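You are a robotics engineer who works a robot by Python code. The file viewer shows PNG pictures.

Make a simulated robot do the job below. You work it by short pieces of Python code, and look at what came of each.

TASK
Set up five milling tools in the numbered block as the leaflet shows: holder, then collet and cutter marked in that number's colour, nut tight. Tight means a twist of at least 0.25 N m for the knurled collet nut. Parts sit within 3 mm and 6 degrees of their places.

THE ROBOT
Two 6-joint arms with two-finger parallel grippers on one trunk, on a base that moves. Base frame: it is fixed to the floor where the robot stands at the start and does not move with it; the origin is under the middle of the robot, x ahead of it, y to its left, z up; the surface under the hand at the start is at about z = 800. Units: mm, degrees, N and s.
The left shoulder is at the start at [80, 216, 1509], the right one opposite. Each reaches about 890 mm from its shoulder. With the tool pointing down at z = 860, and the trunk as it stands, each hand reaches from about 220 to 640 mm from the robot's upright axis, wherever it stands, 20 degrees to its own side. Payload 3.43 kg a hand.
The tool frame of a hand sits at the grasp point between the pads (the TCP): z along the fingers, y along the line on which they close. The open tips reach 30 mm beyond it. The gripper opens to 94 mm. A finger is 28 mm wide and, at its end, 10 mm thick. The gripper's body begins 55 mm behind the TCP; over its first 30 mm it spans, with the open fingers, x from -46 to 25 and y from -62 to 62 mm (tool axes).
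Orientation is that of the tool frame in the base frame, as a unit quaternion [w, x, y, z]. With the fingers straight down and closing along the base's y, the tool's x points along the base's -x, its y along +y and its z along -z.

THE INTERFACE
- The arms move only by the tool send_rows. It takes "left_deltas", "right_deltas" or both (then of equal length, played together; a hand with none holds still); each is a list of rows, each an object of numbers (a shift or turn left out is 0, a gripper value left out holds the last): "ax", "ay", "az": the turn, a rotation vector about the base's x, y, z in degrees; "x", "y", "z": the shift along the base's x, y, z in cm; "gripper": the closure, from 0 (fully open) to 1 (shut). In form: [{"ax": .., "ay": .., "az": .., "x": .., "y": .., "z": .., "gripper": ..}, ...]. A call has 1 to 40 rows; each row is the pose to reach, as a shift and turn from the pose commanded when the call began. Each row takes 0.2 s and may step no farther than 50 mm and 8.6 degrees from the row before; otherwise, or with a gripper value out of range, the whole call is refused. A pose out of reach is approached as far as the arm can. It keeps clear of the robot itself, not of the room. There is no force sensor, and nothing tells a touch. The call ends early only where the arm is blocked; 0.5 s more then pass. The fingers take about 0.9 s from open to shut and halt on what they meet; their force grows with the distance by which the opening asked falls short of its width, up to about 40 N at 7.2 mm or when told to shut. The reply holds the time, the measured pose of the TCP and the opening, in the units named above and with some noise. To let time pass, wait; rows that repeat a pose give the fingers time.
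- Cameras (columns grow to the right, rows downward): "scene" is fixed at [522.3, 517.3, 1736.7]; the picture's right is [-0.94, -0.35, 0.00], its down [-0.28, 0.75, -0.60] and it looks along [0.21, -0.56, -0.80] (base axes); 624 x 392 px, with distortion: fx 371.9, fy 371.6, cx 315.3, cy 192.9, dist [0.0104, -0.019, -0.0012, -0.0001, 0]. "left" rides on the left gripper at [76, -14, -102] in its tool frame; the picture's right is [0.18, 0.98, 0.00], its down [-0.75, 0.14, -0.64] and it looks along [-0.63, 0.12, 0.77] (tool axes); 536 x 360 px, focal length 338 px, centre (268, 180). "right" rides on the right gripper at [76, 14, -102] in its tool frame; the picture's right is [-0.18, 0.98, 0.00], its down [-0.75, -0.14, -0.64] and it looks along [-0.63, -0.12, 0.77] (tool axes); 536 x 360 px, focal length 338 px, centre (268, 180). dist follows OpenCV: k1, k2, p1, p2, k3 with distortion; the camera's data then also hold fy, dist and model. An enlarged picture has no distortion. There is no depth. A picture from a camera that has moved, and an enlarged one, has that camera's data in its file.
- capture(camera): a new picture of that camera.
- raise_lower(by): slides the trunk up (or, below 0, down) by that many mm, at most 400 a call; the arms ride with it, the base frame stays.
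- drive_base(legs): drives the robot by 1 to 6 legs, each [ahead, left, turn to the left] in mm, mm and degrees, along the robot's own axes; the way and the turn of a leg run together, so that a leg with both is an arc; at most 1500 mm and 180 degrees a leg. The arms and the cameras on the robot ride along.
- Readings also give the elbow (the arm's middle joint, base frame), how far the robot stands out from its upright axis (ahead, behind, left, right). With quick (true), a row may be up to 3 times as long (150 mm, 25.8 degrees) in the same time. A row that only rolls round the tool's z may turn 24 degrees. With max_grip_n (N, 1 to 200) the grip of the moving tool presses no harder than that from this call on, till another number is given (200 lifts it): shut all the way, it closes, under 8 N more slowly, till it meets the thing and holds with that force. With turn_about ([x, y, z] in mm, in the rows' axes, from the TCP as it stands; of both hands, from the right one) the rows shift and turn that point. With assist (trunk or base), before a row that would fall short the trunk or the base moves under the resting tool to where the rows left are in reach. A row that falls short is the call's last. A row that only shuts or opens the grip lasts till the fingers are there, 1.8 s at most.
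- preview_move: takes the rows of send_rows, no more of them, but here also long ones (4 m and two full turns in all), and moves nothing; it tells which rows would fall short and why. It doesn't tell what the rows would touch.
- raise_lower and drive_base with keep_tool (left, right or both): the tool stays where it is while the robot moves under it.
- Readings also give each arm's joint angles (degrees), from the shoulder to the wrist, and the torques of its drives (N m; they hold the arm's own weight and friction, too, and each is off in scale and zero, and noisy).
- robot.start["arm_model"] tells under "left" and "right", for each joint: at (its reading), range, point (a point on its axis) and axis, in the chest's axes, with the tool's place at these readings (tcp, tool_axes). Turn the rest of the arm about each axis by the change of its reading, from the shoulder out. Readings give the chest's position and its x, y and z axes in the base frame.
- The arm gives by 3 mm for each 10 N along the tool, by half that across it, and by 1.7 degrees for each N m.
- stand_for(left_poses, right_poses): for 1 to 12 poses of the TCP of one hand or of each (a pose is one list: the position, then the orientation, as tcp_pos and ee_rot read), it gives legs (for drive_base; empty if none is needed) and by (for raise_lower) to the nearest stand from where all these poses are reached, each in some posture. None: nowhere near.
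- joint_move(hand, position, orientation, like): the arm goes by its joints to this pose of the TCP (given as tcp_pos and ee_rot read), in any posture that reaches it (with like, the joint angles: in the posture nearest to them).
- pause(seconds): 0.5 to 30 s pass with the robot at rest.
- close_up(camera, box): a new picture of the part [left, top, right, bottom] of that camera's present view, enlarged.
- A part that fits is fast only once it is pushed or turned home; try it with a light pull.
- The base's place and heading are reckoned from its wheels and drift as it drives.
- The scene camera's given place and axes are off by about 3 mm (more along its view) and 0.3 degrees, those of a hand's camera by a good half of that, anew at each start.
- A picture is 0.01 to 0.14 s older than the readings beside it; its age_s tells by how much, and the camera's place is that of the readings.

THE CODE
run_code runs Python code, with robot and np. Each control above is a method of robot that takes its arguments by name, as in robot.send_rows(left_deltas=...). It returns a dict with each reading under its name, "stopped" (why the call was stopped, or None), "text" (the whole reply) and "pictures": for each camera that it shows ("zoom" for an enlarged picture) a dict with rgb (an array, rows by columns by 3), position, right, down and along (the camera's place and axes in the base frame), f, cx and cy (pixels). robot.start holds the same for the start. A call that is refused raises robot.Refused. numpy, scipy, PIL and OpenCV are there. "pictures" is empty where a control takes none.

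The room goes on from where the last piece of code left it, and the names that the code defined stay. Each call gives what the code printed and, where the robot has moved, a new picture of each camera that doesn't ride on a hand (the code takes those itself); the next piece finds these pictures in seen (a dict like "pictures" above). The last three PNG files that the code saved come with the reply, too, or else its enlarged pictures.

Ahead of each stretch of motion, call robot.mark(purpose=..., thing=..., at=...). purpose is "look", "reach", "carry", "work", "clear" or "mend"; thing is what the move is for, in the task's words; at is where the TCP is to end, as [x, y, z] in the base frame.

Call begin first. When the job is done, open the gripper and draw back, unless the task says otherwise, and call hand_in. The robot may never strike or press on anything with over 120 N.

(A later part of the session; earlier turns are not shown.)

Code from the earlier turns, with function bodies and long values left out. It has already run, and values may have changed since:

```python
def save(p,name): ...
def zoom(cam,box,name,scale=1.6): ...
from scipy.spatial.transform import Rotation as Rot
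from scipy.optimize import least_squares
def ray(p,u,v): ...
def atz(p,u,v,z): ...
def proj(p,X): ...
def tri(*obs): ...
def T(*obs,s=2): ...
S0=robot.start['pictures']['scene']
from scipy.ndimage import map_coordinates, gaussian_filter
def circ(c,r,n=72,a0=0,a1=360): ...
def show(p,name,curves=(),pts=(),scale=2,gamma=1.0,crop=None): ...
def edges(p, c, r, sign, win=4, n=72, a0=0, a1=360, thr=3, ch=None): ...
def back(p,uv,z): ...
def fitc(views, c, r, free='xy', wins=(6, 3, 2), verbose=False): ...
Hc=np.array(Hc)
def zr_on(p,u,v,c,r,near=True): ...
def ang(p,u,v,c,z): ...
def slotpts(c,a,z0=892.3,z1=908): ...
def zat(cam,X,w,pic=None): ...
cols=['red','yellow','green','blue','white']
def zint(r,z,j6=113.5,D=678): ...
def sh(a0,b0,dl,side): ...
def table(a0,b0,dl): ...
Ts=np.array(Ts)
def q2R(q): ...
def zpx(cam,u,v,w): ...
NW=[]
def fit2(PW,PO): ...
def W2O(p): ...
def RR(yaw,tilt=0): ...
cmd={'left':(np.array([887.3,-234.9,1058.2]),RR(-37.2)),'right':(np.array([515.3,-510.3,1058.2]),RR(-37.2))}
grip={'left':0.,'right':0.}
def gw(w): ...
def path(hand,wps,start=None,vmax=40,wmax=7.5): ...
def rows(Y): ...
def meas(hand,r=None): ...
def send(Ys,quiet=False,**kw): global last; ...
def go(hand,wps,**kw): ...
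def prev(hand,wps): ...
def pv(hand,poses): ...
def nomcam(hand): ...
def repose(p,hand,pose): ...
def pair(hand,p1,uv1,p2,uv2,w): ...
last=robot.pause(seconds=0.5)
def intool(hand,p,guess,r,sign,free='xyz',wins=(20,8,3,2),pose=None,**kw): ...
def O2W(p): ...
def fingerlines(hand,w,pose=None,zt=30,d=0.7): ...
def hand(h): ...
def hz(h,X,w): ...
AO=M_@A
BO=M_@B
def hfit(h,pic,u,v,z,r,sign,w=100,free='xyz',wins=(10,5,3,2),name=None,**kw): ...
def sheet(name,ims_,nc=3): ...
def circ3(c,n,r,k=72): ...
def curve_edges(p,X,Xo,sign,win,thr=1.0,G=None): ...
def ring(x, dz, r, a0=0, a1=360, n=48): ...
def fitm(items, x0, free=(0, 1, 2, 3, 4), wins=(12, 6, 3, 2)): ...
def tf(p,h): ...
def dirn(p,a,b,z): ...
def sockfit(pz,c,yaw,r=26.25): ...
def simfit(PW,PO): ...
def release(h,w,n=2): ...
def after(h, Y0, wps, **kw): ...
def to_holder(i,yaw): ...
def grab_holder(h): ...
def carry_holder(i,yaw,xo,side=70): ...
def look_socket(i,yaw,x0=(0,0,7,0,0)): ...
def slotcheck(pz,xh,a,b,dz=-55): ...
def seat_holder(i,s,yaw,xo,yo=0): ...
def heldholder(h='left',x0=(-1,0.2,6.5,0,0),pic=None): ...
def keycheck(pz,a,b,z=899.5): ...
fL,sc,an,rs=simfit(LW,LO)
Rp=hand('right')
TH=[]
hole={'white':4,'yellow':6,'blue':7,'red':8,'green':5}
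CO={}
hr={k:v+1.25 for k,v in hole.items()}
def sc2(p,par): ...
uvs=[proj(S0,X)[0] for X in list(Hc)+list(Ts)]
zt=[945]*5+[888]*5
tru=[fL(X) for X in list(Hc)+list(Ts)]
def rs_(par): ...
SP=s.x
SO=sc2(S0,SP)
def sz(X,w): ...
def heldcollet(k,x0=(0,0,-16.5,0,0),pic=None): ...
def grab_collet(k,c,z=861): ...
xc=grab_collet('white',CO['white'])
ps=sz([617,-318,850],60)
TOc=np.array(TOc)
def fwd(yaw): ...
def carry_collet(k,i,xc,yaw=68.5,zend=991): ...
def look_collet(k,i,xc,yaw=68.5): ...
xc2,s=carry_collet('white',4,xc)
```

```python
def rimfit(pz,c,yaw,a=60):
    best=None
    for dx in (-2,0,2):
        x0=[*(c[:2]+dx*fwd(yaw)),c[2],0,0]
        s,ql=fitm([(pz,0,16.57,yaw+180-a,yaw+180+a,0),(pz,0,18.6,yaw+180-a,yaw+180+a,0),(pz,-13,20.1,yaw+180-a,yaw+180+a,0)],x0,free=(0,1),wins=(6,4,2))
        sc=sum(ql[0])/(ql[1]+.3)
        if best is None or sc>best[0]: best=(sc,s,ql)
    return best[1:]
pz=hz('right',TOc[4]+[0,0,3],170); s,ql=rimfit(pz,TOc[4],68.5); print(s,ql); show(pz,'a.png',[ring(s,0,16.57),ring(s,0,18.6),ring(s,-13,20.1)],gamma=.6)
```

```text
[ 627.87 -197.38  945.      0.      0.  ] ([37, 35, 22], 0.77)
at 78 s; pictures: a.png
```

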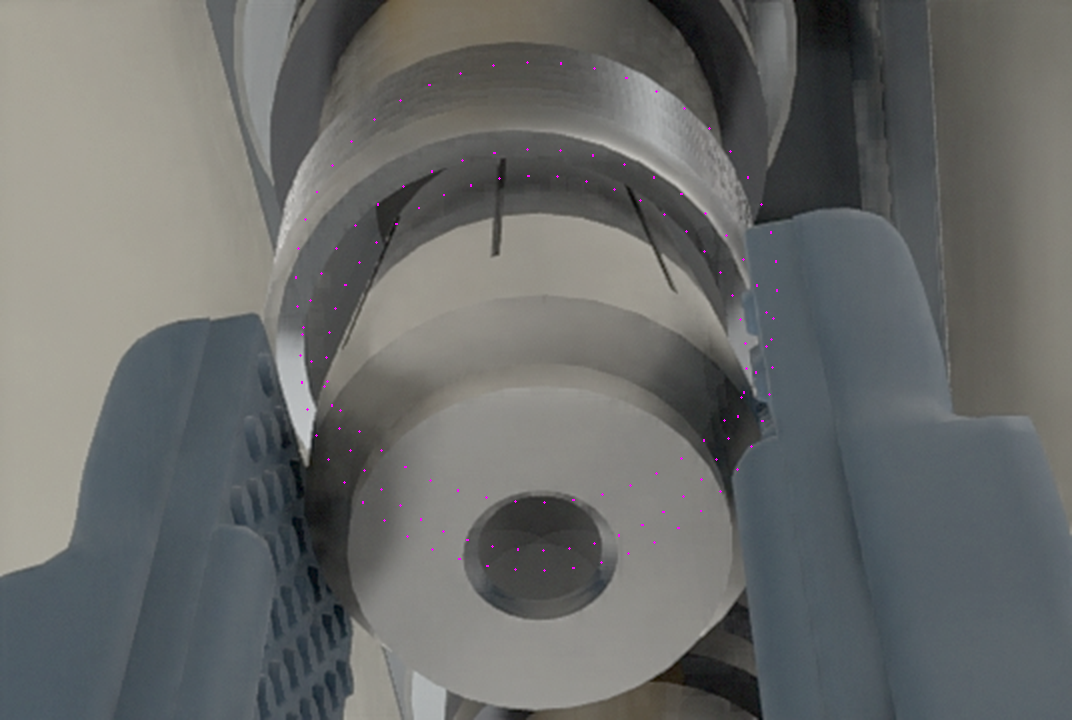

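```python
def gsearch(items,x0,rng=(4,4,0),step=0.25,cap=6,refine=(2,2),free=None):
    x0=np.array(x0,float); Gs={}
    ax=[np.arange(-r,r+1e-6,step if j<2 else 2*step) if r>0 else np.array([0.]) for j,r in enumerate(rng)]
    D=np.stack(np.meshgrid(*ax,indexing='ij'),-1).reshape(-1,3); sc=np.zeros(len(D))
    for p,dz,r,a0,a1,sg in items:
        if id(p) not in Gs:
            rgb=255*(p['rgb']/255.)**0.6
            Gs[id(p)]=[np.stack([gaussian_filter(rgb[...,k],1.2,order=o) for k in range(3)],-1) for o in((0,1),(1,0))]
        gx,gy=Gs[id(p)]; n=max(12,int((a1-a0)/6)); X=ring(x0,dz,r,a0,a1,n); P=proj(p,X); Q=proj(p,ring(x0,dz,r+.5,a0,a1,n))
        Tn=np.gradient(P,axis=0); N=np.c_[-Tn[:,1],Tn[:,0]]; N/=np.linalg.norm(N,axis=1)[:,None]; N*=np.sign(((Q-P)*N).sum(1))[:,None]
        U=proj(p,(X[None]+D[:,None]).reshape(-1,3)).reshape(len(D),n,2); H,W=gx.shape[:2]
        ok=(U[...,0]>1)&(U[...,0]<W-1)&(U[...,1]>1)&(U[...,1]<H-1)
        iu=np.clip(U[...,0].astype(int),0,W-1); iv=np.clip(U[...,1].astype(int),0,H-1)
        g=gx[iv,iu]*N[None,:,0,None]+gy[iv,iu]*N[None,:,1,None]
        g=np.linalg.norm(g,axis=-1)/1.73 if sg==0 else sg*g.mean(-1)
        sc+=(np.clip(g,-cap,cap)*ok).sum(1)
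    x=x0.copy(); x[:3]+=D[sc.argmax()]
    return fitm(items,x,free=free or [j for j in range(3) if rng[j]>0],wins=refine)
def rimfit(pz,c,yaw,a=60,rng=(4,4,3)):
    return gsearch([(pz,0,16.57,yaw+180-a,yaw+180+a,0),(pz,0,18.6,yaw+180-a,yaw+180+a,0),(pz,-13,20.1,yaw+180-a,yaw+180+a,0),(pz,-39.3,18.1,yaw+180-a,yaw+180+a,0)],[*c,0,0],rng=rng)
s,ql=rimfit(pz,TOc[4],68.5,rng=(4,4,0)); print(s,ql); s2_,ql=rimfit(pz,TOc[4],68.5); print(s2_,ql); show(pz,'a.png',[ring(s,0,16.57),ring(s,0,18.6),ring(s,-13,20.1)],gamma=.6)
print(cmd['right'][0][:2]+xc2[0]*fwd(68.5))
```

```text
[ 628.45 -199.48  945.      0.      0.  ] ([43, 48, 46, 16], 0.3)
[ 628.27 -199.73  945.78    0.      0.  ] ([39, 48, 46, 16], 0.25)
[ 626.29 -199.3 ]
at 78 s; pictures: a.png
```

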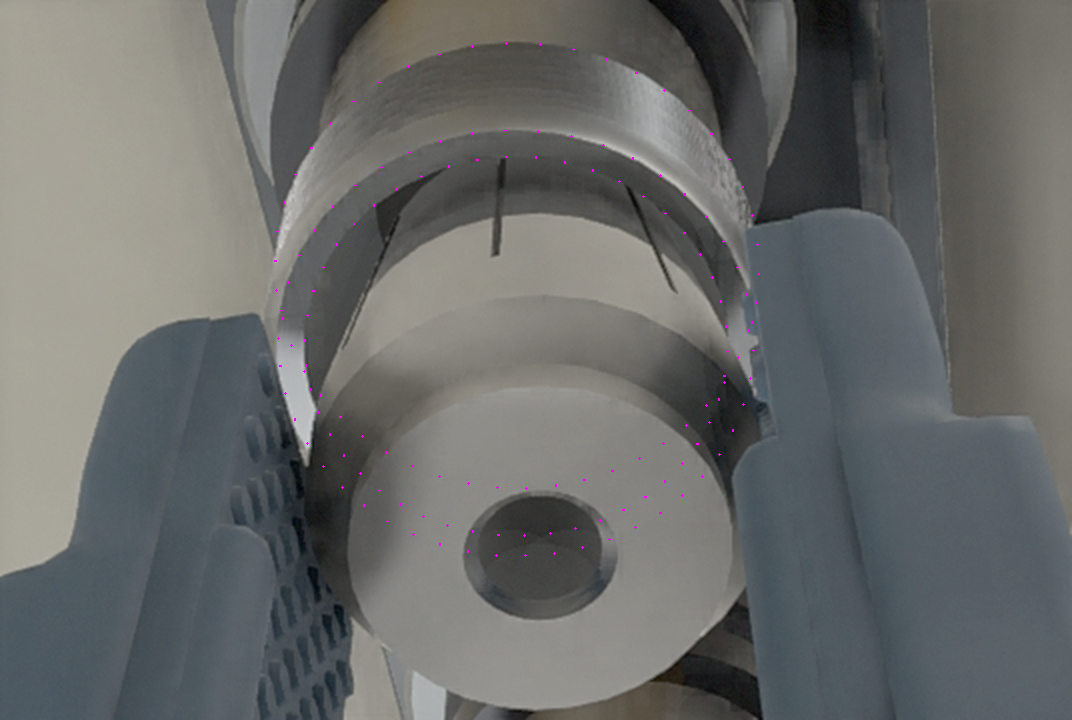

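```python
def drop_collet(k,i,xc,s,yaw=68.5):
    tt=s[:2]-xc[0]*fwd(yaw)-xc[1]*fwd(yaw+90)
    Y=path('right',[dict(p=[*tt,984],v=5),dict(p=[*tt,s[2]+31.3],v=5)]); Y=np.vstack([Y,Y[-1],Y[-1]]); Y[-1,6]=gw(44)
    send({'right':Y})
    return check_collet(k,i)
def check_collet(k,i):
    pz=hz('right',TOc[i]+[0,0,3],170)
    x,ql=gsearch([(pz,0,hr[k],0,360,0),(pz,0,13,0,360,0)],[*TOc[i][:2],954,0,0],rng=(4,4,7)); x,ql=fitm([(pz,0,hr[k],0,360,0),(pz,0,13,0,360,0)],x,wins=(2,2))
    s,q2=rimfit(pz,TOc[i],np.degrees(np.arctan2(-cmd['right'][1][1,0],-cmd['right'][1][0,0])))
    print('collet',x,ql,'holder',s[:3],q2,'rel',x[:3]-s[:3])
    show(pz,'a.png',[ring(x,0,hr[k]),ring(x,0,13),ring(s,0,18.6)],gamma=.6)
    ps=sz(TOc[i]+[0,0,10],55); show(ps,'b.png',gamma=.6); return x
x=drop_collet('white',4,xc2,s2_)
```

```text
right 5 rows t 79.6 cmd [ 627.45 -201.63  977.08] err [-1.25  2.83 -1.38] [-0.13  0.19  0.15] w 43.8 
   q [-34.4, 8.3, 0.0, 93.0, -0.2, -101.4, -71.4] tq [0.43, 12.66, -0.11, 5.55, -0.11, -0.16, 0.11] Z 1509.8
collet [ 628.56 -200.21  956.87    0.25    0.08] ([46, 44], 0.21) holder [ 627.91 -201.    946.13] ([46, 46, 43, 5], 0.25) rel [ 0.65  0.79 10.74]
at 80 s; pictures: scene, a.png, b.png
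```

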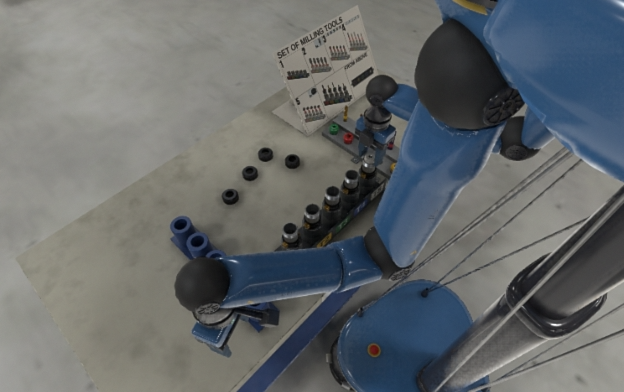

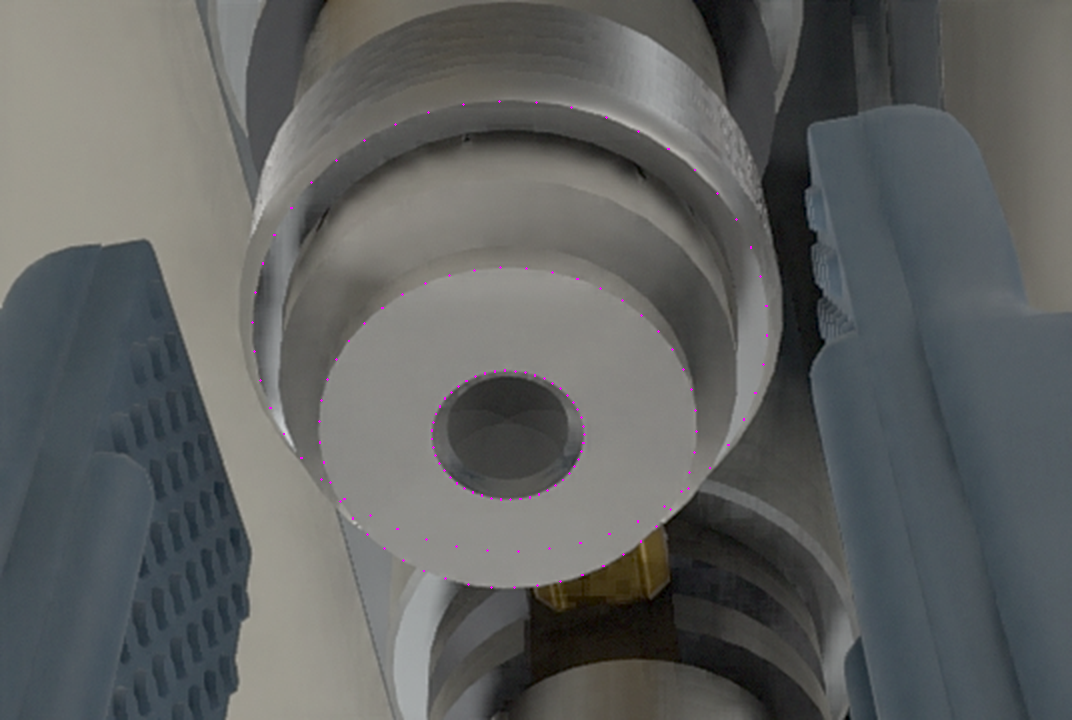

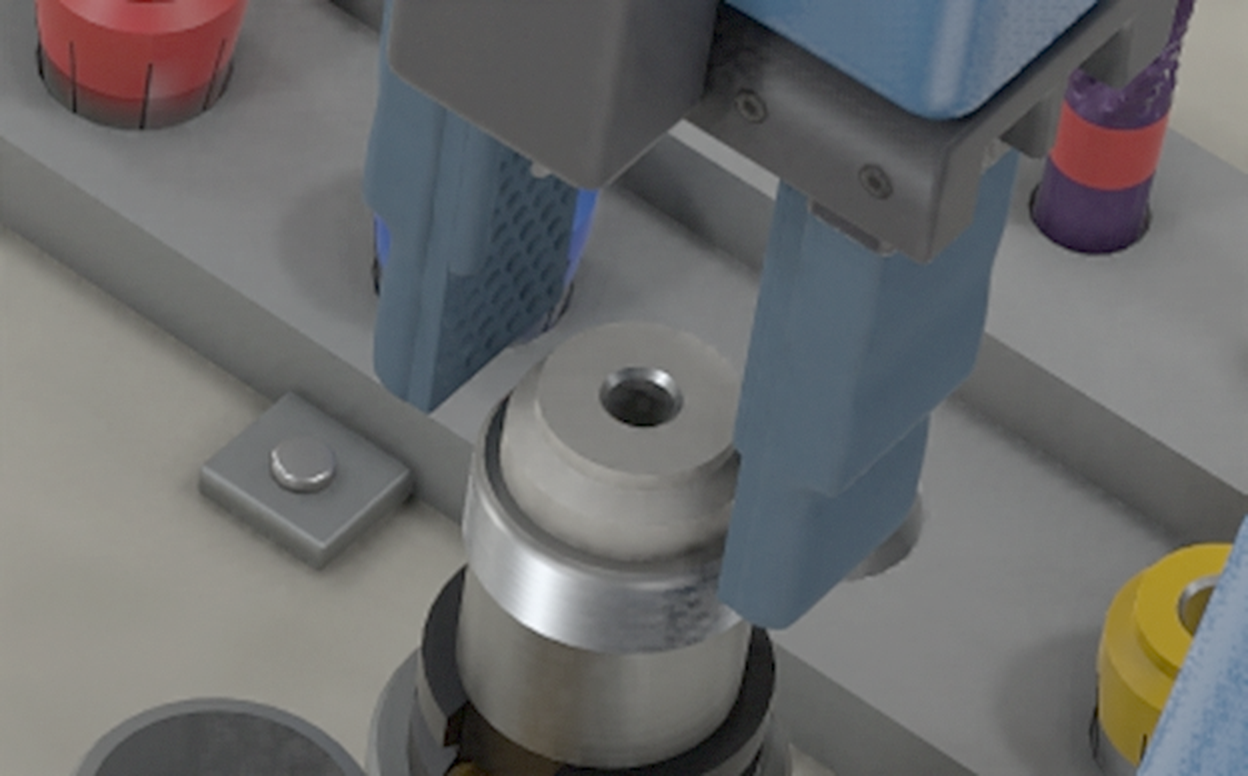

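```python
def to_collet(k,yaw=68.5,zh=900,prev_thing='collet'):
    P=cmd['right'][0]; c=CO[k]; d=c[:2]-P[:2]; L=np.linalg.norm(d)
    robot.mark(purpose='reach',thing=k+' collet',at=[float(c[0]),float(c[1]),861])
    go('right',[dict(p=[P[0],P[1],1002],v=20),dict(p=[*(c[:2]-d/L*15),985],R=RR(yaw),g=gw(46),v=38),dict(p=[*c[:2],zh+30],v=28),dict(p=[*c[:2],zh],v=13)])
    return see_collet(k)
def see_collet(k):
    c=CO[k]; pz=hz('right',c,130)
    x,ql=gsearch([(pz,0,hr[k],0,360,0),(pz,0,13,0,360,0)],[*c,0,0],rng=(6,6,4)); print(k,'pred',c,'seen',x[:3],ql)
    show(pz,'c.png',[ring(x,0,hr[k]),ring(x,0,13)],scale=1,gamma=.6); return x[:3]
def heldcollet(k,x0=(0,0,-16.5,0,0),pic=None):
    q=tf(pic or zpx('right',270,125,150),'right'); it=[(q,0,hr[k],0,360,0),(q,0,13,-60,60,0),(q,0,13,120,240,0)]
    x,ql=gsearch(it,[x0[0],0,x0[2],0,0],rng=(4,1,4)); x,ql=fitm(it,x,wins=(3,2)); return x,ql,q
def look_collet(k,i,xc,yaw=68.5):
    x,ql,q=heldcollet(k,xc); print('in hand',x,ql)
    pz=hz('right',TOc[i]+[0,0,3],170)
    s,ql=rimfit(pz,TOc[i],yaw); print('holder',TOc[i],s[:3],ql)
    show(pz,'c.png',[ring(s,0,16.57),ring(s,0,18.6),ring(s,-13,20.1)],scale=1,gamma=.6)
    return x,s,ql
def place_collet(k,i,xc):
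    xc2,s,ql=carry_collet(k,i,xc)
    if ql[1]<0.45 and np.linalg.norm(s[:2]-TOc[i][:2])<4 and abs(s[2]-945)<3 and abs(xc2[2]+16.5)<2.5 and np.abs(xc2[3:]).max()<4: return drop_collet(k,i,xc2,s)
    print('held back'); return xc2,s
def do_collet(k,i):
    c=to_collet(k)
    if np.linalg.norm(c[:2]-CO[k][:2])>5 or abs(c[2]-845)>3: print('check'); return
    xc=grab_collet(k,c,c[2]+16)
    if not 30<last['right_gripper_width']<34: print('check grip'); return
    return place_collet(k,i,xc)
x=do_collet('blue',3)
```

```text
right 9 rows t 81.9 cmd [ 677.86 -341.22  900.  ] err [-0.56  0.32  0.4 ] [-0.16  0.03  0.15] w 46.0 
   q [-17.8, 23.0, 0.0, 58.3, -0.2, -81.3, -88.0] tq [-0.03, 16.3, 0.11, 5.22, -0.09, -0.21, 0.16] Z 1509.8
blue pred [ 677.86 -341.22  845.  ] seen [ 680.08 -340.49  846.22] ([48, 45], 0.21)
right 5 rows t 83.8 cmd [ 680.08 -340.49  862.22] err [-1.38  2.79 -1.52] [ 0.06 -0.09  0.06] w 31.7 
   q [-18.1, 27.0, 0.0, 44.4, 0.1, -71.4, -87.8] tq [0.28, 19.34, 0.23, 5.02, -0.15, 0.35, 0.14] Z 1509.8
in hand [ -1.94  -0.47 -14.96   1.24  -0.23] ([48, 44, 46], 0.2)
right 14 rows t 87.0 cmd [ 657.33 -123.89  991.  ] err [ 0.77 -0.91 -0.9 ] [0.   0.   0.15] w 31.7 
   q [-44.3, 13.7, 0.0, 88.3, 0.1, -101.9, -61.5] tq [-0.16, 14.82, 0.58, 6.37, -0.2, -0.2, 0.11] Z 1509.8
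in hand [ -1.85  -0.47 -15.05   1.43  -0.53] ([48, 45, 44], 0.2)
holder [ 656.63 -125.69  945.  ] [ 657.06 -124.88  946.89] ([43, 48, 47, 18], 0.32)
right 5 rows t 88.5 cmd [ 657.29 -122.99  978.19] err [-0.89 -0.01 -0.19] [0.   0.   0.15] w 43.7 
   q [-44.5, 13.5, 0.0, 86.6, 0.1, -99.9, -61.3] tq [-0.11, 14.63, 0.29, 5.72, -0.1, -0.22, 0.12] Z 1509.8
collet [ 659.26 -124.17  955.55   -0.26    0.3 ] ([48, 44], 0.22) holder [ 658.22 -125.03  945.52] ([45, 48, 46, 8], 0.28) rel [ 1.04  0.86 10.02]
at 89 s; pictures: scene, c.png, a.png, b.png
```

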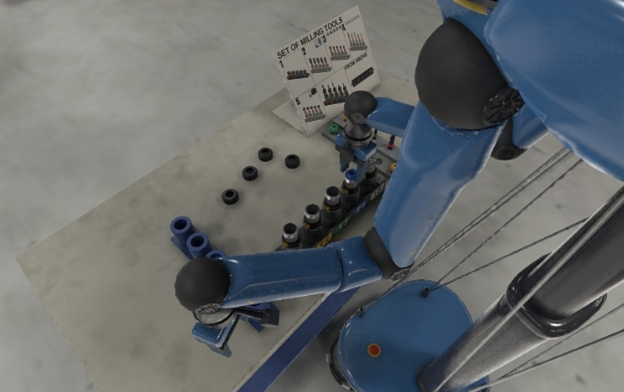

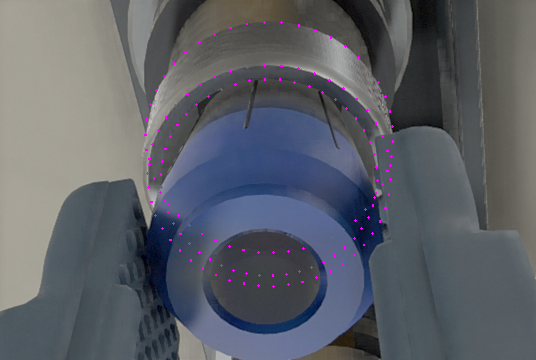

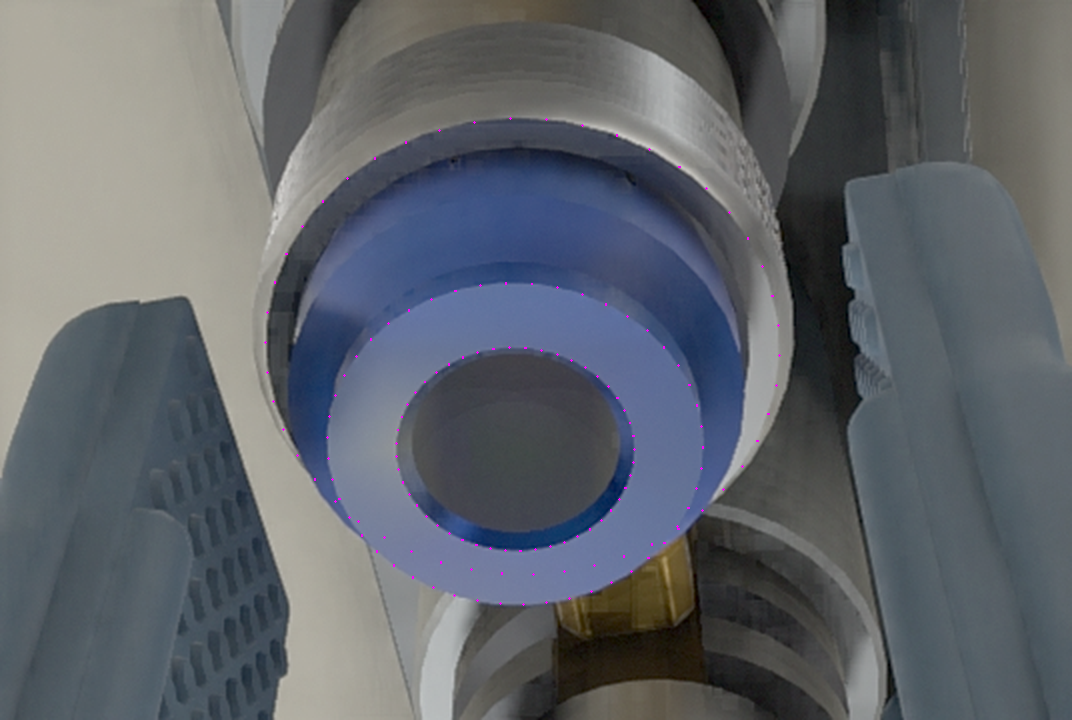

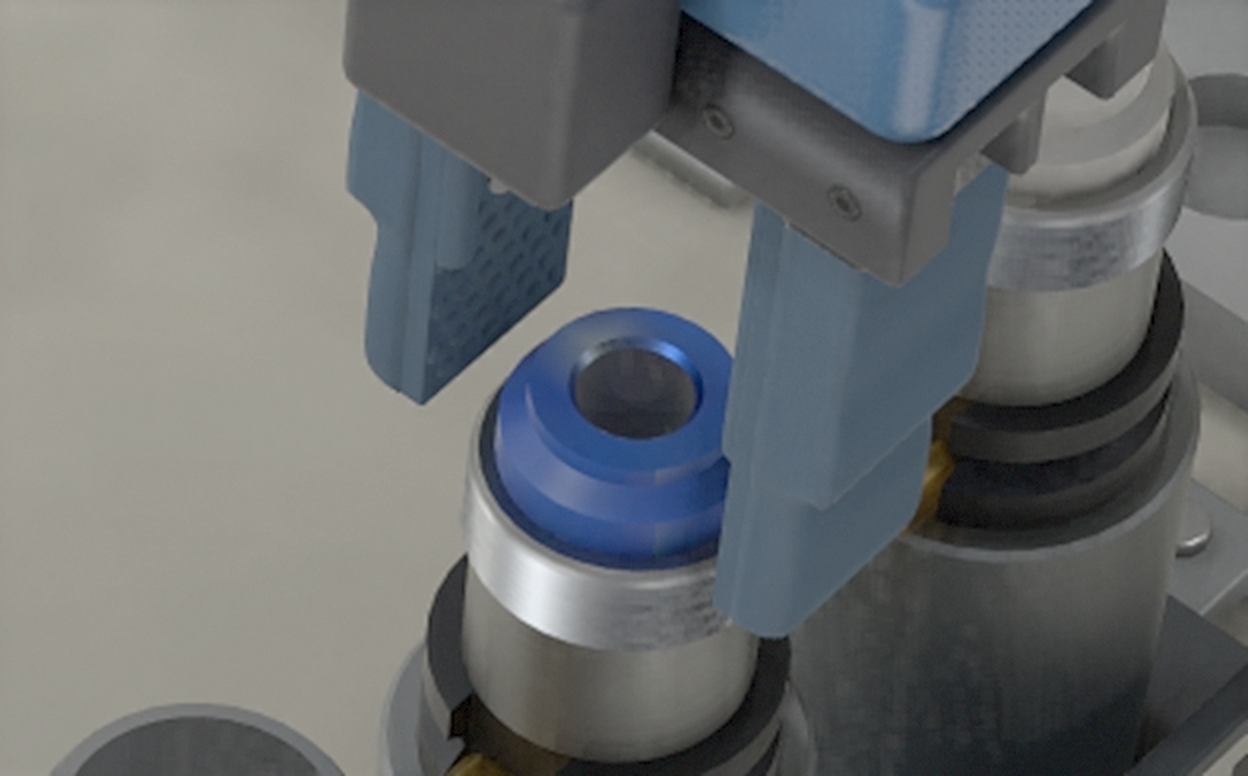

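```python
def carry_collet(k,i,xc,yaw=68.5,zend=991,zc=1028):
    P=cmd['right'][0]; tt=TOc[i][:2]-xc[0]*fwd(yaw)
    robot.mark(purpose='carry',thing=k+' collet',at=[float(tt[0]),float(tt[1]),976])
    d=tt-P[:2]; e=d/np.linalg.norm(d); w=[]
    if P[2]<895: w.append(dict(p=[P[0],P[1],895],v=15))
    if zc>1020: w+=[dict(p=[*(P[:2]+e*22),zc-5],v=34),dict(p=[*(tt-e*45),zc],v=36),dict(p=[*tt,1012],R=RR(yaw),v=22),dict(p=[*tt,zend],v=9)]
    else: w+=[dict(p=[*(P[:2]+e*25),max(P[2]+5,995)],v=34),dict(p=[*(tt-e*45),zc],v=36),dict(p=[*tt,1010],R=RR(yaw),v=22),dict(p=[*tt,zend],v=9)]
    go('right',w)
    return look_collet(k,i,xc,yaw)
x=do_collet('yellow',1)
```

```text
right 10 rows t 91.4 cmd [ 555.4  -291.19  900.  ] err [-0.8   0.89 -0.4 ] [-0.    0.41  0.31] w 45.8 
   q [-19.0, -0.1, 0.0, 89.6, -0.1, -89.7, -87.0] tq [0.33, 10.26, 0.4, 5.45, -0.12, -0.06, 0.09] Z 1509.8
yellow pred [ 555.4  -291.19  845.  ] seen [ 556.86 -292.06  844.83] ([48, 47], 0.29)
right 5 rows t 93.2 cmd [ 556.86 -292.06  860.83] err [1.04 0.26 0.37] [0.03 0.16 0.06] w 32.0 
   q [-18.6, 1.5, 0.0, 80.4, 0.1, -82.1, -87.1] tq [0.63, 13.11, 0.23, 6.42, -0.2, 0.49, 0.09] Z 1509.8
in hand [  1.17  -0.41 -14.2    1.1    0.56] ([48, 48, 46], 0.23)
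right 17 rows t 96.5 cmd [715.86  20.41 991.  ] err [-14.26 -27.31  35.9 ] [0.   0.   0.06] w 32.0 
   q [-57.0, 26.1, 0.0, 76.0, 0.0, -102.1, -48.7] tq [1.14, 19.43, 0.11, 6.25, 0.04, -0.09, 0.07] Z 1509.8
in hand [  1.53  -0.48 -14.68   1.68  -0.24] ([48, 46, 46], 0.22)
holder [716.29  21.5  945.  ] [716.62  25.01 947.92] ([27, 21, 25, 15], 0.76)
held back
at 96 s; pictures: scene, a.png, c.png
```

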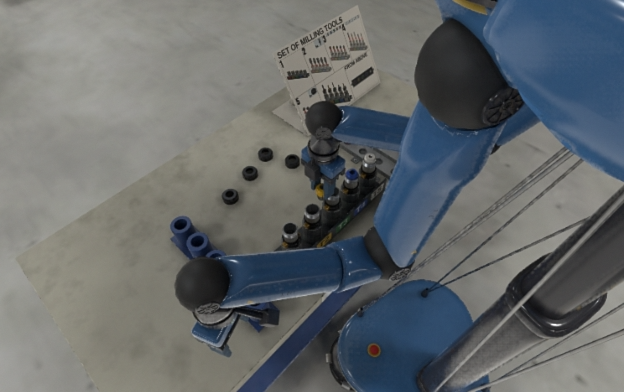

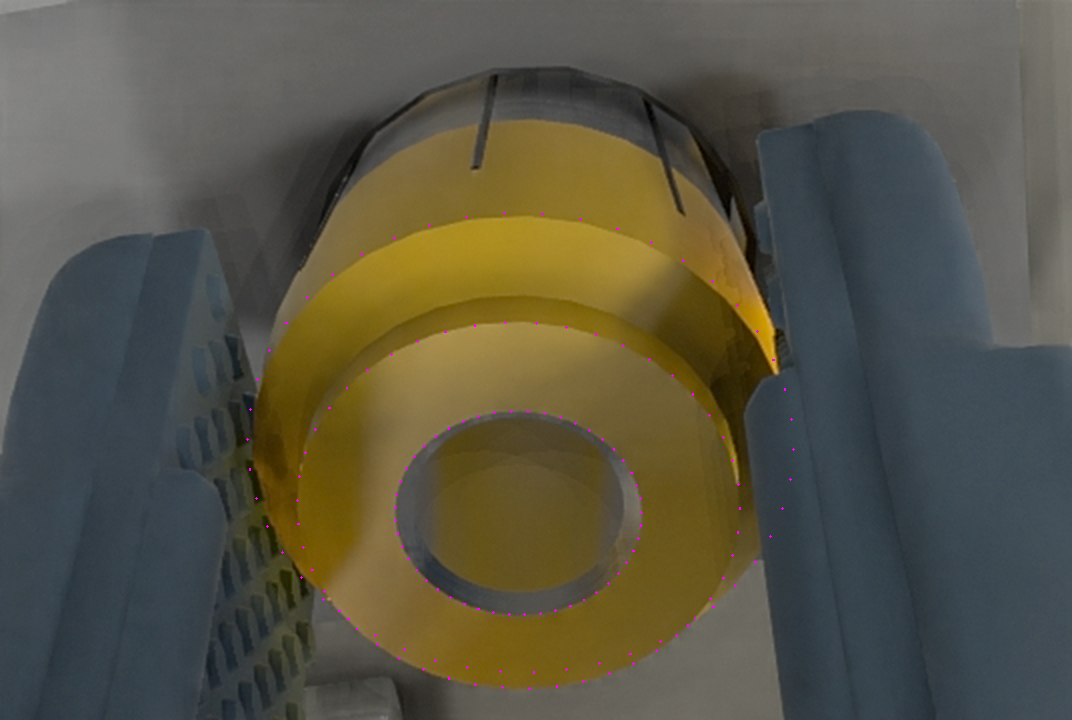

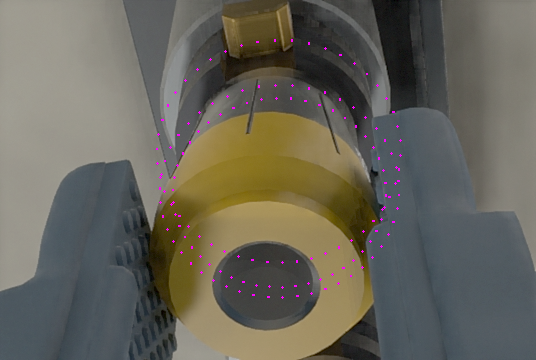

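```python
print(last['text'])
```

```text
clock: 96.5
left_tcp_pos: [734.3, 387.8, 1041.2]
left_ee_rot: [-0.001, -0.001, 1.0, 0.0]
left_gripper_width: 58.3
left_joint angles: [78.6, -0.5, 0.0, 115.3, -0.1, -114.9, -41.3]
left_joint torques: [0.33, 7.01, -0.2, 5.28, 0.05, -0.05, -0.04]
left_elbow: [501.9, 187.8, 1145.5]
right_tcp_pos: [701.6, -6.9, 1026.9]
right_ee_rot: [0.0, -0.563, 0.826, 0.0]
right_gripper_width: 32.0
right_joint angles: [-57.0, 26.1, 0.0, 76.0, 0.0, -102.1, -48.7]
right_joint torques: [1.14, 19.43, 0.11, 6.25, 0.04, -0.09, 0.07]
right_elbow: [401.6, -115.5, 1200.8]
right hand out of reach, approached as far as the arm can: row 14 (row 14: the arm would meet the robot's body; short by 16.0 mm and 0.0 degrees)
right joints allow a turn about the tool's z of: [220.0, -120.0]
trunk travel left (down, up): [-840.0, 0.0]
robot x, y, heading: [284.1, 39.4, -37.2]
stands out: [412.0, 379.0, 600.0, 363.0]
chest position: [287.2, 39.6, 1509.8]
chest axes: [[0.7969, -0.6041, -0.0002], [0.6041, 0.7969, 0.0002], [0.0001, -0.0002, 1.0]]
at 96 s; pictures: none, as the robot has not moved
```

```python
cmd['right']=(np.array([701.6,-6.9,1027.]),RR(68.5))
def pvt(hand,poses):
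    p0,R0_=cmd[hand]
    Y=[np.r_[np.array(p)-p0,Rot.from_matrix(R@R0_.T).as_rotvec(degrees=True),grip[hand]] for p,R in poses]
    return robot.preview_move(**{hand+'_deltas':rows(Y)})['text'][:330]
for i in (1,0):
    for z in (1040,1010,977):
        print(i+1,z,pvt('right',[([*TOc[i][:2],z],RR(68.5))]))
def qq(R): q=Rot.from_matrix(R).as_quat(); return [float(q[3]),*map(float,q[:3])]
def ps_(p,R): return [*map(float,p),*qq(R)]
r=robot.stand_for(right_poses=[ps_([*TOc[i][:2],z],RR(68.5)) for i in (0,1) for z in (977,1012)]); print(r)
r=robot.stand_for(right_poses=[ps_([*TOc[i][:2],z],RR(68.5)) for i in (0,1,4) for z in (977,1040)]+[ps_([*CO[k][:2],861],RR(68.5)) for k in('red','green')]); print(r)
```

```text
2 1040 right hand would fall short: row 1 (row 1: the arm would meet the robot's body; short by 34.0 mm and 0.0 degrees; no clear posture reaches the last pose from here; it does with the base 0.0 mm ahead and 100.0 to the left; it does with the tool turned by [5.0, 14.0, 0.0] degrees about the base axes; with assist the robot looks fo
2 1010 right hand would fall short: row 1 (row 1: the arm would meet the robot's body; short by 35.0 mm and 0.0 degrees; no clear posture reaches the last pose from here; it does with the base 0.0 mm ahead and 100.0 to the left; it does with the tool turned by [14.0, 6.0, 0.0] degrees about the base axes; with assist the robot looks fo
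2 977 right hand would fall short: row 1 (row 1: the arm would meet the robot's body; short by 58.0 mm and 0.0 degrees; no clear posture reaches the last pose from here; it does with the base 0.0 mm ahead and 100.0 to the left; it does with the tool turned by [14.0, 6.0, 0.0] degrees about the base axes; with assist the robot looks fo
1 1040 right hand would fall short: row 1 (row 1: the arm would meet the robot's body; short by 112.0 mm and 0.0 degrees; no clear posture reaches the last pose from here; it does with the base -71.0 mm ahead and 71.0 to the left; with assist the robot looks for a place from which the rows are in reach)
1 1010 right hand would fall short: row 1 (row 1: the arm would meet the robot's body; short by 113.0 mm and 0.0 degrees; no clear posture reaches the last pose from here; it does with the base 0.0 mm ahead and 200.0 to the left; with assist the robot looks for a place from which the rows are in reach)
1 977 right hand would fall short: row 1 (row 1: the arm would meet the robot's body; short by 122.0 mm and 0.0 degrees; no clear posture reaches the last pose from here; it does with the base -71.0 mm ahead and 71.0 to the left and the trunk moved by -150.0; with assist the robot looks for a place from which the rows are in reach)
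{'stopped': None, 'text': 'legs: [[-75.0, 225.0, 0.0]]\nby: 0.0', 'legs': [[-75.0, 225.0, 0.0]], 'by': 0.0, 'pictures': {}}
{'stopped': None, 'text': 'legs: [[0.0, -75.0, 0.0], [0.0, 0.0, 60.0]]\nby: 0.0', 'legs': [[0.0, -75.0, 0.0], [0.0, 0.0, 60.0]], 'by': 0.0, 'pictures': {}}
at 96 s; pictures: scene
```

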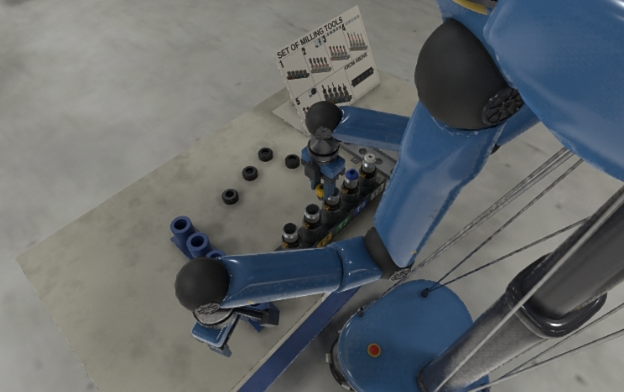

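```python
cB=np.array([286.,40.])
def virt(p,yaw,dh,dZ=0,tilt=0,dxy=(0,0)):
    t=np.radians(-dh); M=np.array([[np.cos(t),-np.sin(t)],[np.sin(t),np.cos(t)]])
    return [*(cB+M@(np.array(p[:2])-cB-dxy)),p[2]-dZ],RR(yaw-dh,tilt)
def ok(hand,poses):
    safe=([640,-330,1020],RR(0)) if hand=='right' else ([880,150,1030],RR(-10))
    t=pvt(hand,[safe]+poses)
    return 'ok' if t.startswith('every') else ('BODY' if 'body' in t else 'SELF' if 'meet' in t else 'far')+t[t.find('short by')+8:][:5]
KO={k:np.array([*(CO['yellow'][:2]+AO*66*i-BO*60),834]) for i,k in enumerate(['blue','red','green','white','yellow'])}
NO=[atz(SO,*proj(S0,n)[0],823) for n in NW]+[np.array([498.5,-566,823])]
print(NO)
for dh in (18,23,28,34,40):
    print('dh',dh)
    print(' collets',[ok('right',[virt([*CO[k][:2],861],68.5,dh)]) for k in('red','green')])
    print(' cutters',[ok('right',[virt([*KO[k][:2],z],16,dh) for z in (985,882)]) for k in cols])
    print(' block  ',[ok('right',[virt([*t[:2],z],16,dh) for z in (1038,968)]) for t in TOc])
```

```text
[array([1006.47,  -15.73,  823.  ]), array([ 992.64, -121.45,  823.  ]), array([ 981.76, -214.57,  823.  ]), array([ 884.63, -218.75,  823.  ]), array([ 498.5, -566. ,  823. ])]
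dh 18
 collets ['ok', 'far 23.0']
 cutters ['ok', 'far 14.0', 'ok', 'ok', 'ok']
 block   ['ok', 'ok', 'ok', 'ok', 'ok']
dh 23
 collets ['ok', 'far 5.0 ']
 cutters ['ok', 'ok', 'ok', 'ok', 'ok']
 block   ['ok', 'ok', 'ok', 'ok', 'ok']
dh 28
 collets ['ok', 'ok']
 cutters ['ok', 'ok', 'ok', 'ok', 'ok']
 block   ['ok', 'ok', 'ok', 'ok', 'ok']
dh 34
 collets ['ok', 'ok']
 cutters ['ok', 'ok', 'ok', 'BODY 28.0', 'ok']
 block   ['ok', 'ok', 'ok', 'ok', 'ok']
dh 40
 collets ['ok', 'ok']
 cutters ['ok', 'ok', 'ok', 'BODY 89.0', 'ok']
 block   ['ok', 'ok', 'ok', 'ok', 'ok']
at 96 s; pictures: scene
```

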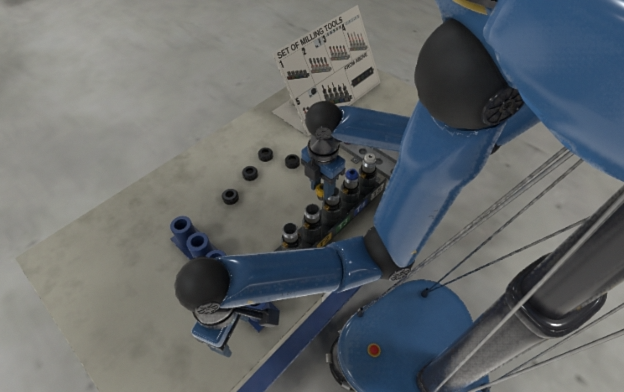

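```python
robot.mark(purpose='carry',thing='yellow collet',at=[float(TOc[1][0]),float(TOc[1][1]),976])
last=robot.drive_base(legs=[[0,0,28.3]],keep_tool='right'); print(last['text'])
```

```text
clock: 100.8
left_tcp_pos: [523.8, 553.3, 1038.7]
left_ee_rot: [-0.001, -0.238, 0.971, 0.0]
left_gripper_width: 58.3
left_joint angles: [78.6, -0.5, 0.0, 115.3, -0.1, -114.9, -41.3]
left_joint torques: [-0.06, 6.65, -0.62, 5.42, -0.08, -0.05, -0.05]
left_elbow: [413.2, 272.9, 1143.7]
right_tcp_pos: [699.9, -13.1, 1024.8]
right_ee_rot: [0.001, -0.557, 0.831, 0.0]
right_gripper_width: 32.0
right_joint angles: [-34.8, 9.8, 0.0, 100.1, 0.0, -109.8, -42.8]
right_joint torques: [-0.1, 14.21, 0.07, 5.83, -0.15, -0.17, 0.14]
right_elbow: [417.3, -142.7, 1156.9]
trunk travel left (down, up): [-840.0, 0.0]
robot x, y, heading: [286.8, 44.6, -9.9]
stands out: [469.0, 391.0, 600.0, 340.0]
chest position: [287.5, 40.1, 1509.8]
chest axes: [[0.9854, -0.1703, -0.0002], [0.1703, 0.9854, -0.0001], [0.0002, 0.0001, 1.0]]
at 101 s; pictures: scene
```

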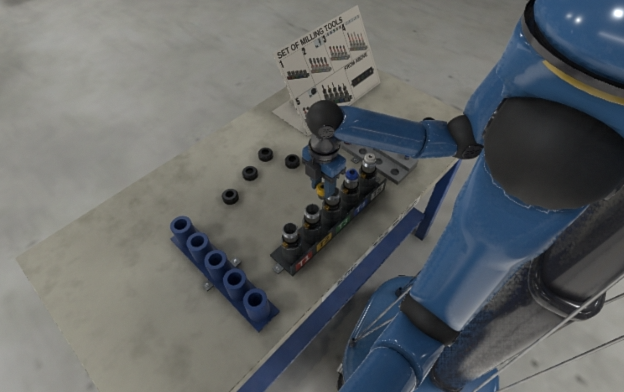

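```python
P,R=meas('right'); yw=np.degrees(np.arctan2(-R[1,0],-R[0,0])); print(yw)
cmd['right']=(P.copy(),RR(yw)); Rp=hand('right')
show(Rp,'a.png',[circ(t,16.57) for t in TOc]+[circ(t-[0,0,57],26.7) for t in TOc]+[circ(n,13.4) for n in NO],gamma=.7)
ps=sz([702,-10,985],70); show(ps,'b.png',fingerlines('right',32),gamma=.6)
```

```text
67.66611034974885
at 101 s; pictures: a.png, b.png
```

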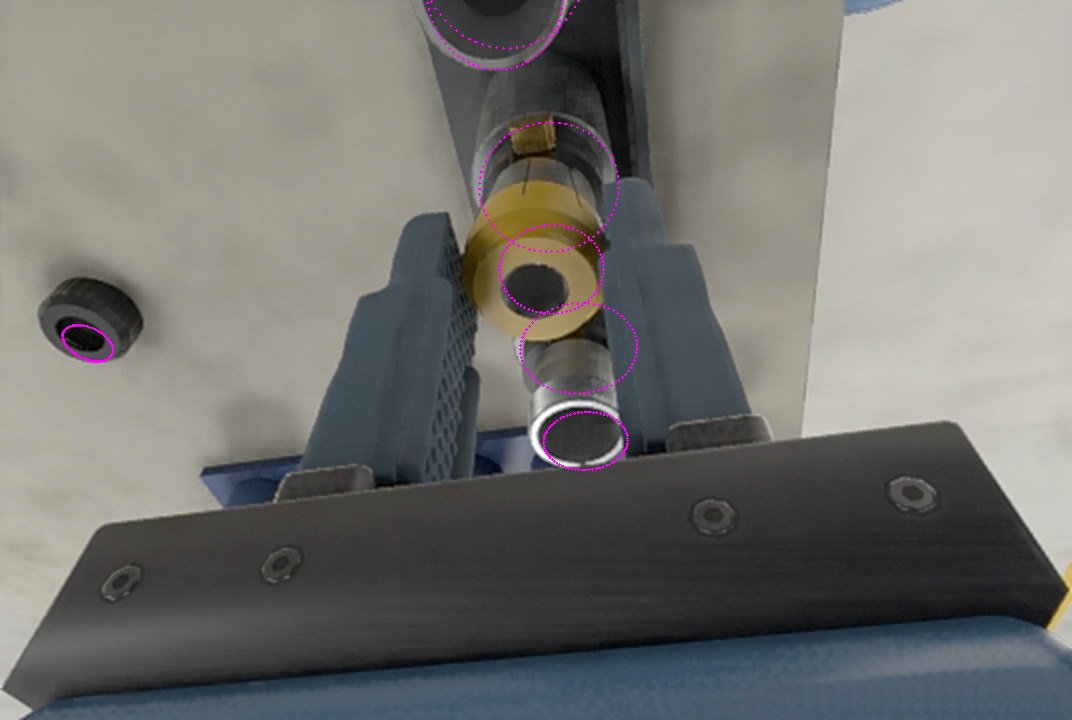

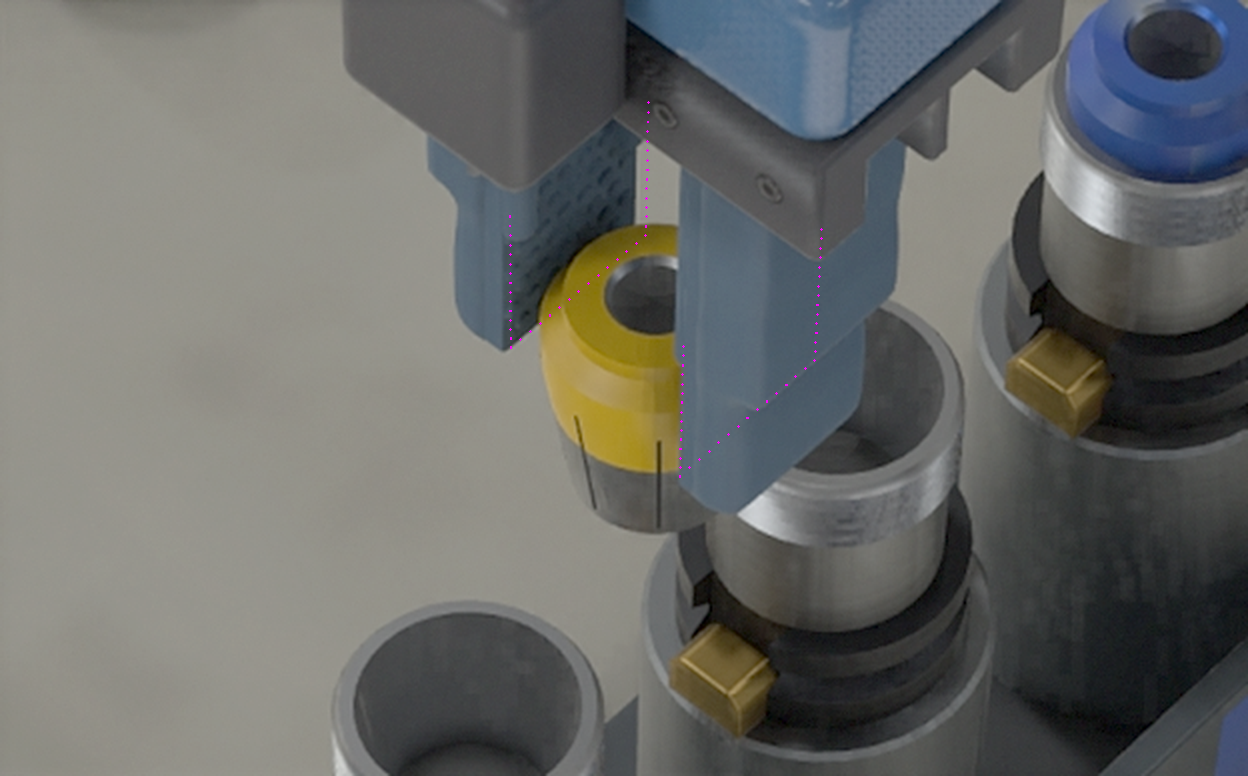

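```python
p1=hz('right',TOc[0],100); x1,ql=gsearch([(p1,0,16.57,0,360,0),(p1,0,18.6,0,360,0)],[*TOc[0],0,0],rng=(8,8,4),step=.4); print(x1,ql,TOc[0])
p2=hz('right',NO[0],100); x2,ql=gsearch([(p2,0,13.4,0,360,0),(p2,0,21.05,0,360,0)],[*NO[0][:2],x1[2]-122,0,0],rng=(12,12,0),step=.4); print(x2,ql,NO[0])
x2b,ql=fitm([(p2,0,13.4,0,360,0),(p2,0,21.05,0,360,0)],x2,free=(0,1,2),wins=(2,2)); print(x2b,ql)
p3_=hz('right',TOc[2],130); x3,ql=gsearch([(p3_,0,16.57,20,120,0),(p3_,0,18.6,20,120,0)],[*TOc[2][:2],x1[2],0,0],rng=(8,8,0),step=.4); print(x3,ql,TOc[2])
sheet('a.png',[show(p1,None,[ring(x1,0,16.57)],scale=1),show(p2,None,[ring(x2,0,13.4)],scale=1,gamma=.5),show(p3_,None,[ring(x3,0,16.57)],scale=1)])
print(fit2([TOc[0][:2],NO[0][:2],TOc[2][:2]],[x1[:2],x2[:2],x3[:2]])[1:]); print(fit2([TOc[0][:2],TOc[2][:2]],[x1[:2],x3[:2]])[1:])
```

```text
[748.19  92.4  943.51   0.     0.  ] ([48, 39], 0.54) [747.    95.71 945.  ]
[1006.03  -21.83  821.51    0.      0.  ] ([47, 48], 0.34) [1006.47  -15.73  823.  ]
[1007.47  -21.6   820.24    0.      0.  ] ([47, 47], 0.18)
[686.55 -55.06 943.51   0.     0.  ] ([48, 25], 0.26) [686.33 -52.5  945.  ]
(array([0.27, 4.6 ]), np.float64(-0.6056028572449716), array([[-0.05, -0.02],
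       [-0.49, -0.07],
       [ 0.54,  0.09]]))
(array([0.57, 2.37]), np.float64(-0.4239722142487157), array([[-0.06, -0.15],
       [ 0.06,  0.15]]))
at 101 s; pictures: a.png
```

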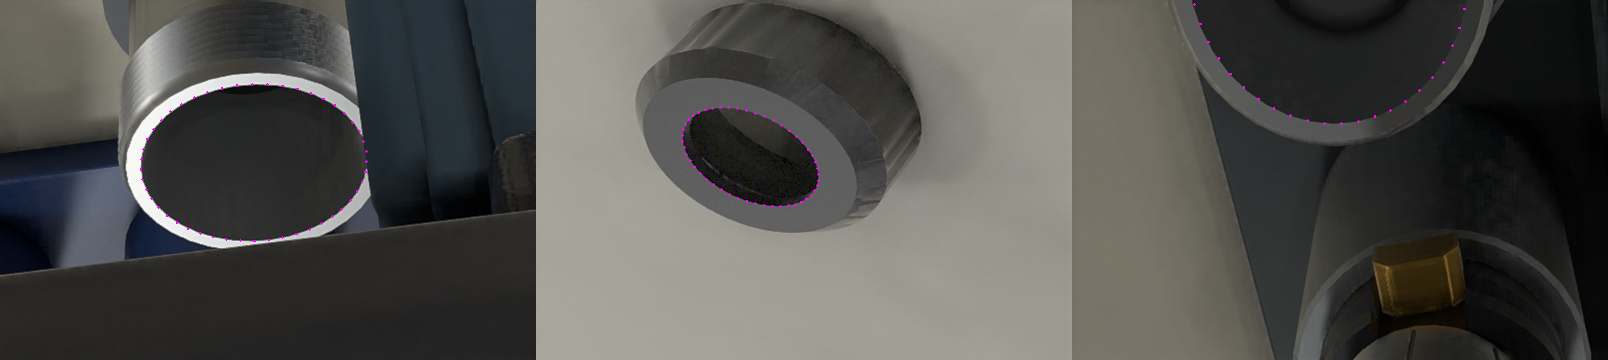

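```python
def shift_frame(deg,ref_old,ref_new):
    global TOc,NO,SP,SO,AO,BO
    Mz=Rot.from_euler('z',deg,degrees=True); M=Mz.as_matrix()[:2,:2]; d=np.array(ref_new[:2])-M@np.array(ref_old[:2])
    f=lambda p: np.r_[M@np.array(p[:2])+d,p[2]]
    TOc=np.array([f(t) for t in TOc]); NO=[f(n) for n in NO]
    for D in (CO,KO):
        for k in D: D[k]=f(D[k])
    SP=np.r_[f(S0['position']+SP[:3])-S0['position'],(Mz*Rot.from_rotvec(SP[3:],degrees=True)).as_rotvec(degrees=True)]; SO=sc2(S0,SP); AO=M@AO; BO=M@BO
shift_frame(-0.48,(TOc[0]+TOc[2])/2,(x1[:3]+x3[:3])/2)
cmd['right']=(cmd['right'][0]+[0,0,1.3],cmd['right'][1])
Pl,Rl=meas('left'); cmd['left']=(np.array([524.,551.,1040.]),RR(27.3))
xc,ql,q=heldcollet('yellow',(1.5,0,-14.7)); print(xc,ql)
tt=TOc[1][:2]-xc[0]*fwd(68)
go('right',[dict(p=[*tt,1012],R=RR(68),v=18),dict(p=[*tt,991],v=9)])
xc2,s,ql=look_collet('yellow',1,xc,68)
if ql[1]<0.45 and np.linalg.norm(s[:2]-TOc[1][:2])<4 and abs(s[2]-945)<3: x=drop_collet('yellow',1,xc2,s,68)
```

```text
[  1.57  -0.48 -14.72   1.68  -0.31] ([48, 46, 43], 0.2)
right 4 rows t 102.1 cmd [716.41  17.11 991.  ] err [-0.81 -2.31 -0.1 ] [ 0.06 -0.09 -0.33] w 32.0 
   q [-37.2, 13.0, 0.0, 89.5, 0.0, -102.4, -40.3] tq [0.07, 14.56, -0.09, 6.19, -0.17, -0.26, 0.11] Z 1509.8
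in hand [  1.51  -0.48 -14.63   1.54  -0.17] ([48, 46, 46], 0.22)
holder [717.    18.56 945.  ] [717.1   20.61 945.5 ] ([38, 48, 46, 20], 0.31)
right 5 rows t 103.6 cmd [716.09  19.39 976.8 ] err [-1.69  1.51 -0.4 ] [ 0.22 -0.13  0.14] w 44.2 
   q [-37.7, 13.0, 0.0, 86.9, 0.2, -99.6, -40.2] tq [1.24, 14.3, 0.48, 5.41, -0.03, -0.19, 0.05] Z 1509.8
collet [718.5   19.22 956.29  -0.29   0.24] ([48, 46], 0.24) holder [718.04  17.83 946.47] ([44, 48, 47, 6], 0.33) rel [0.46 1.39 9.83]
at 104 s; pictures: scene, c.png, a.png, b.png
```

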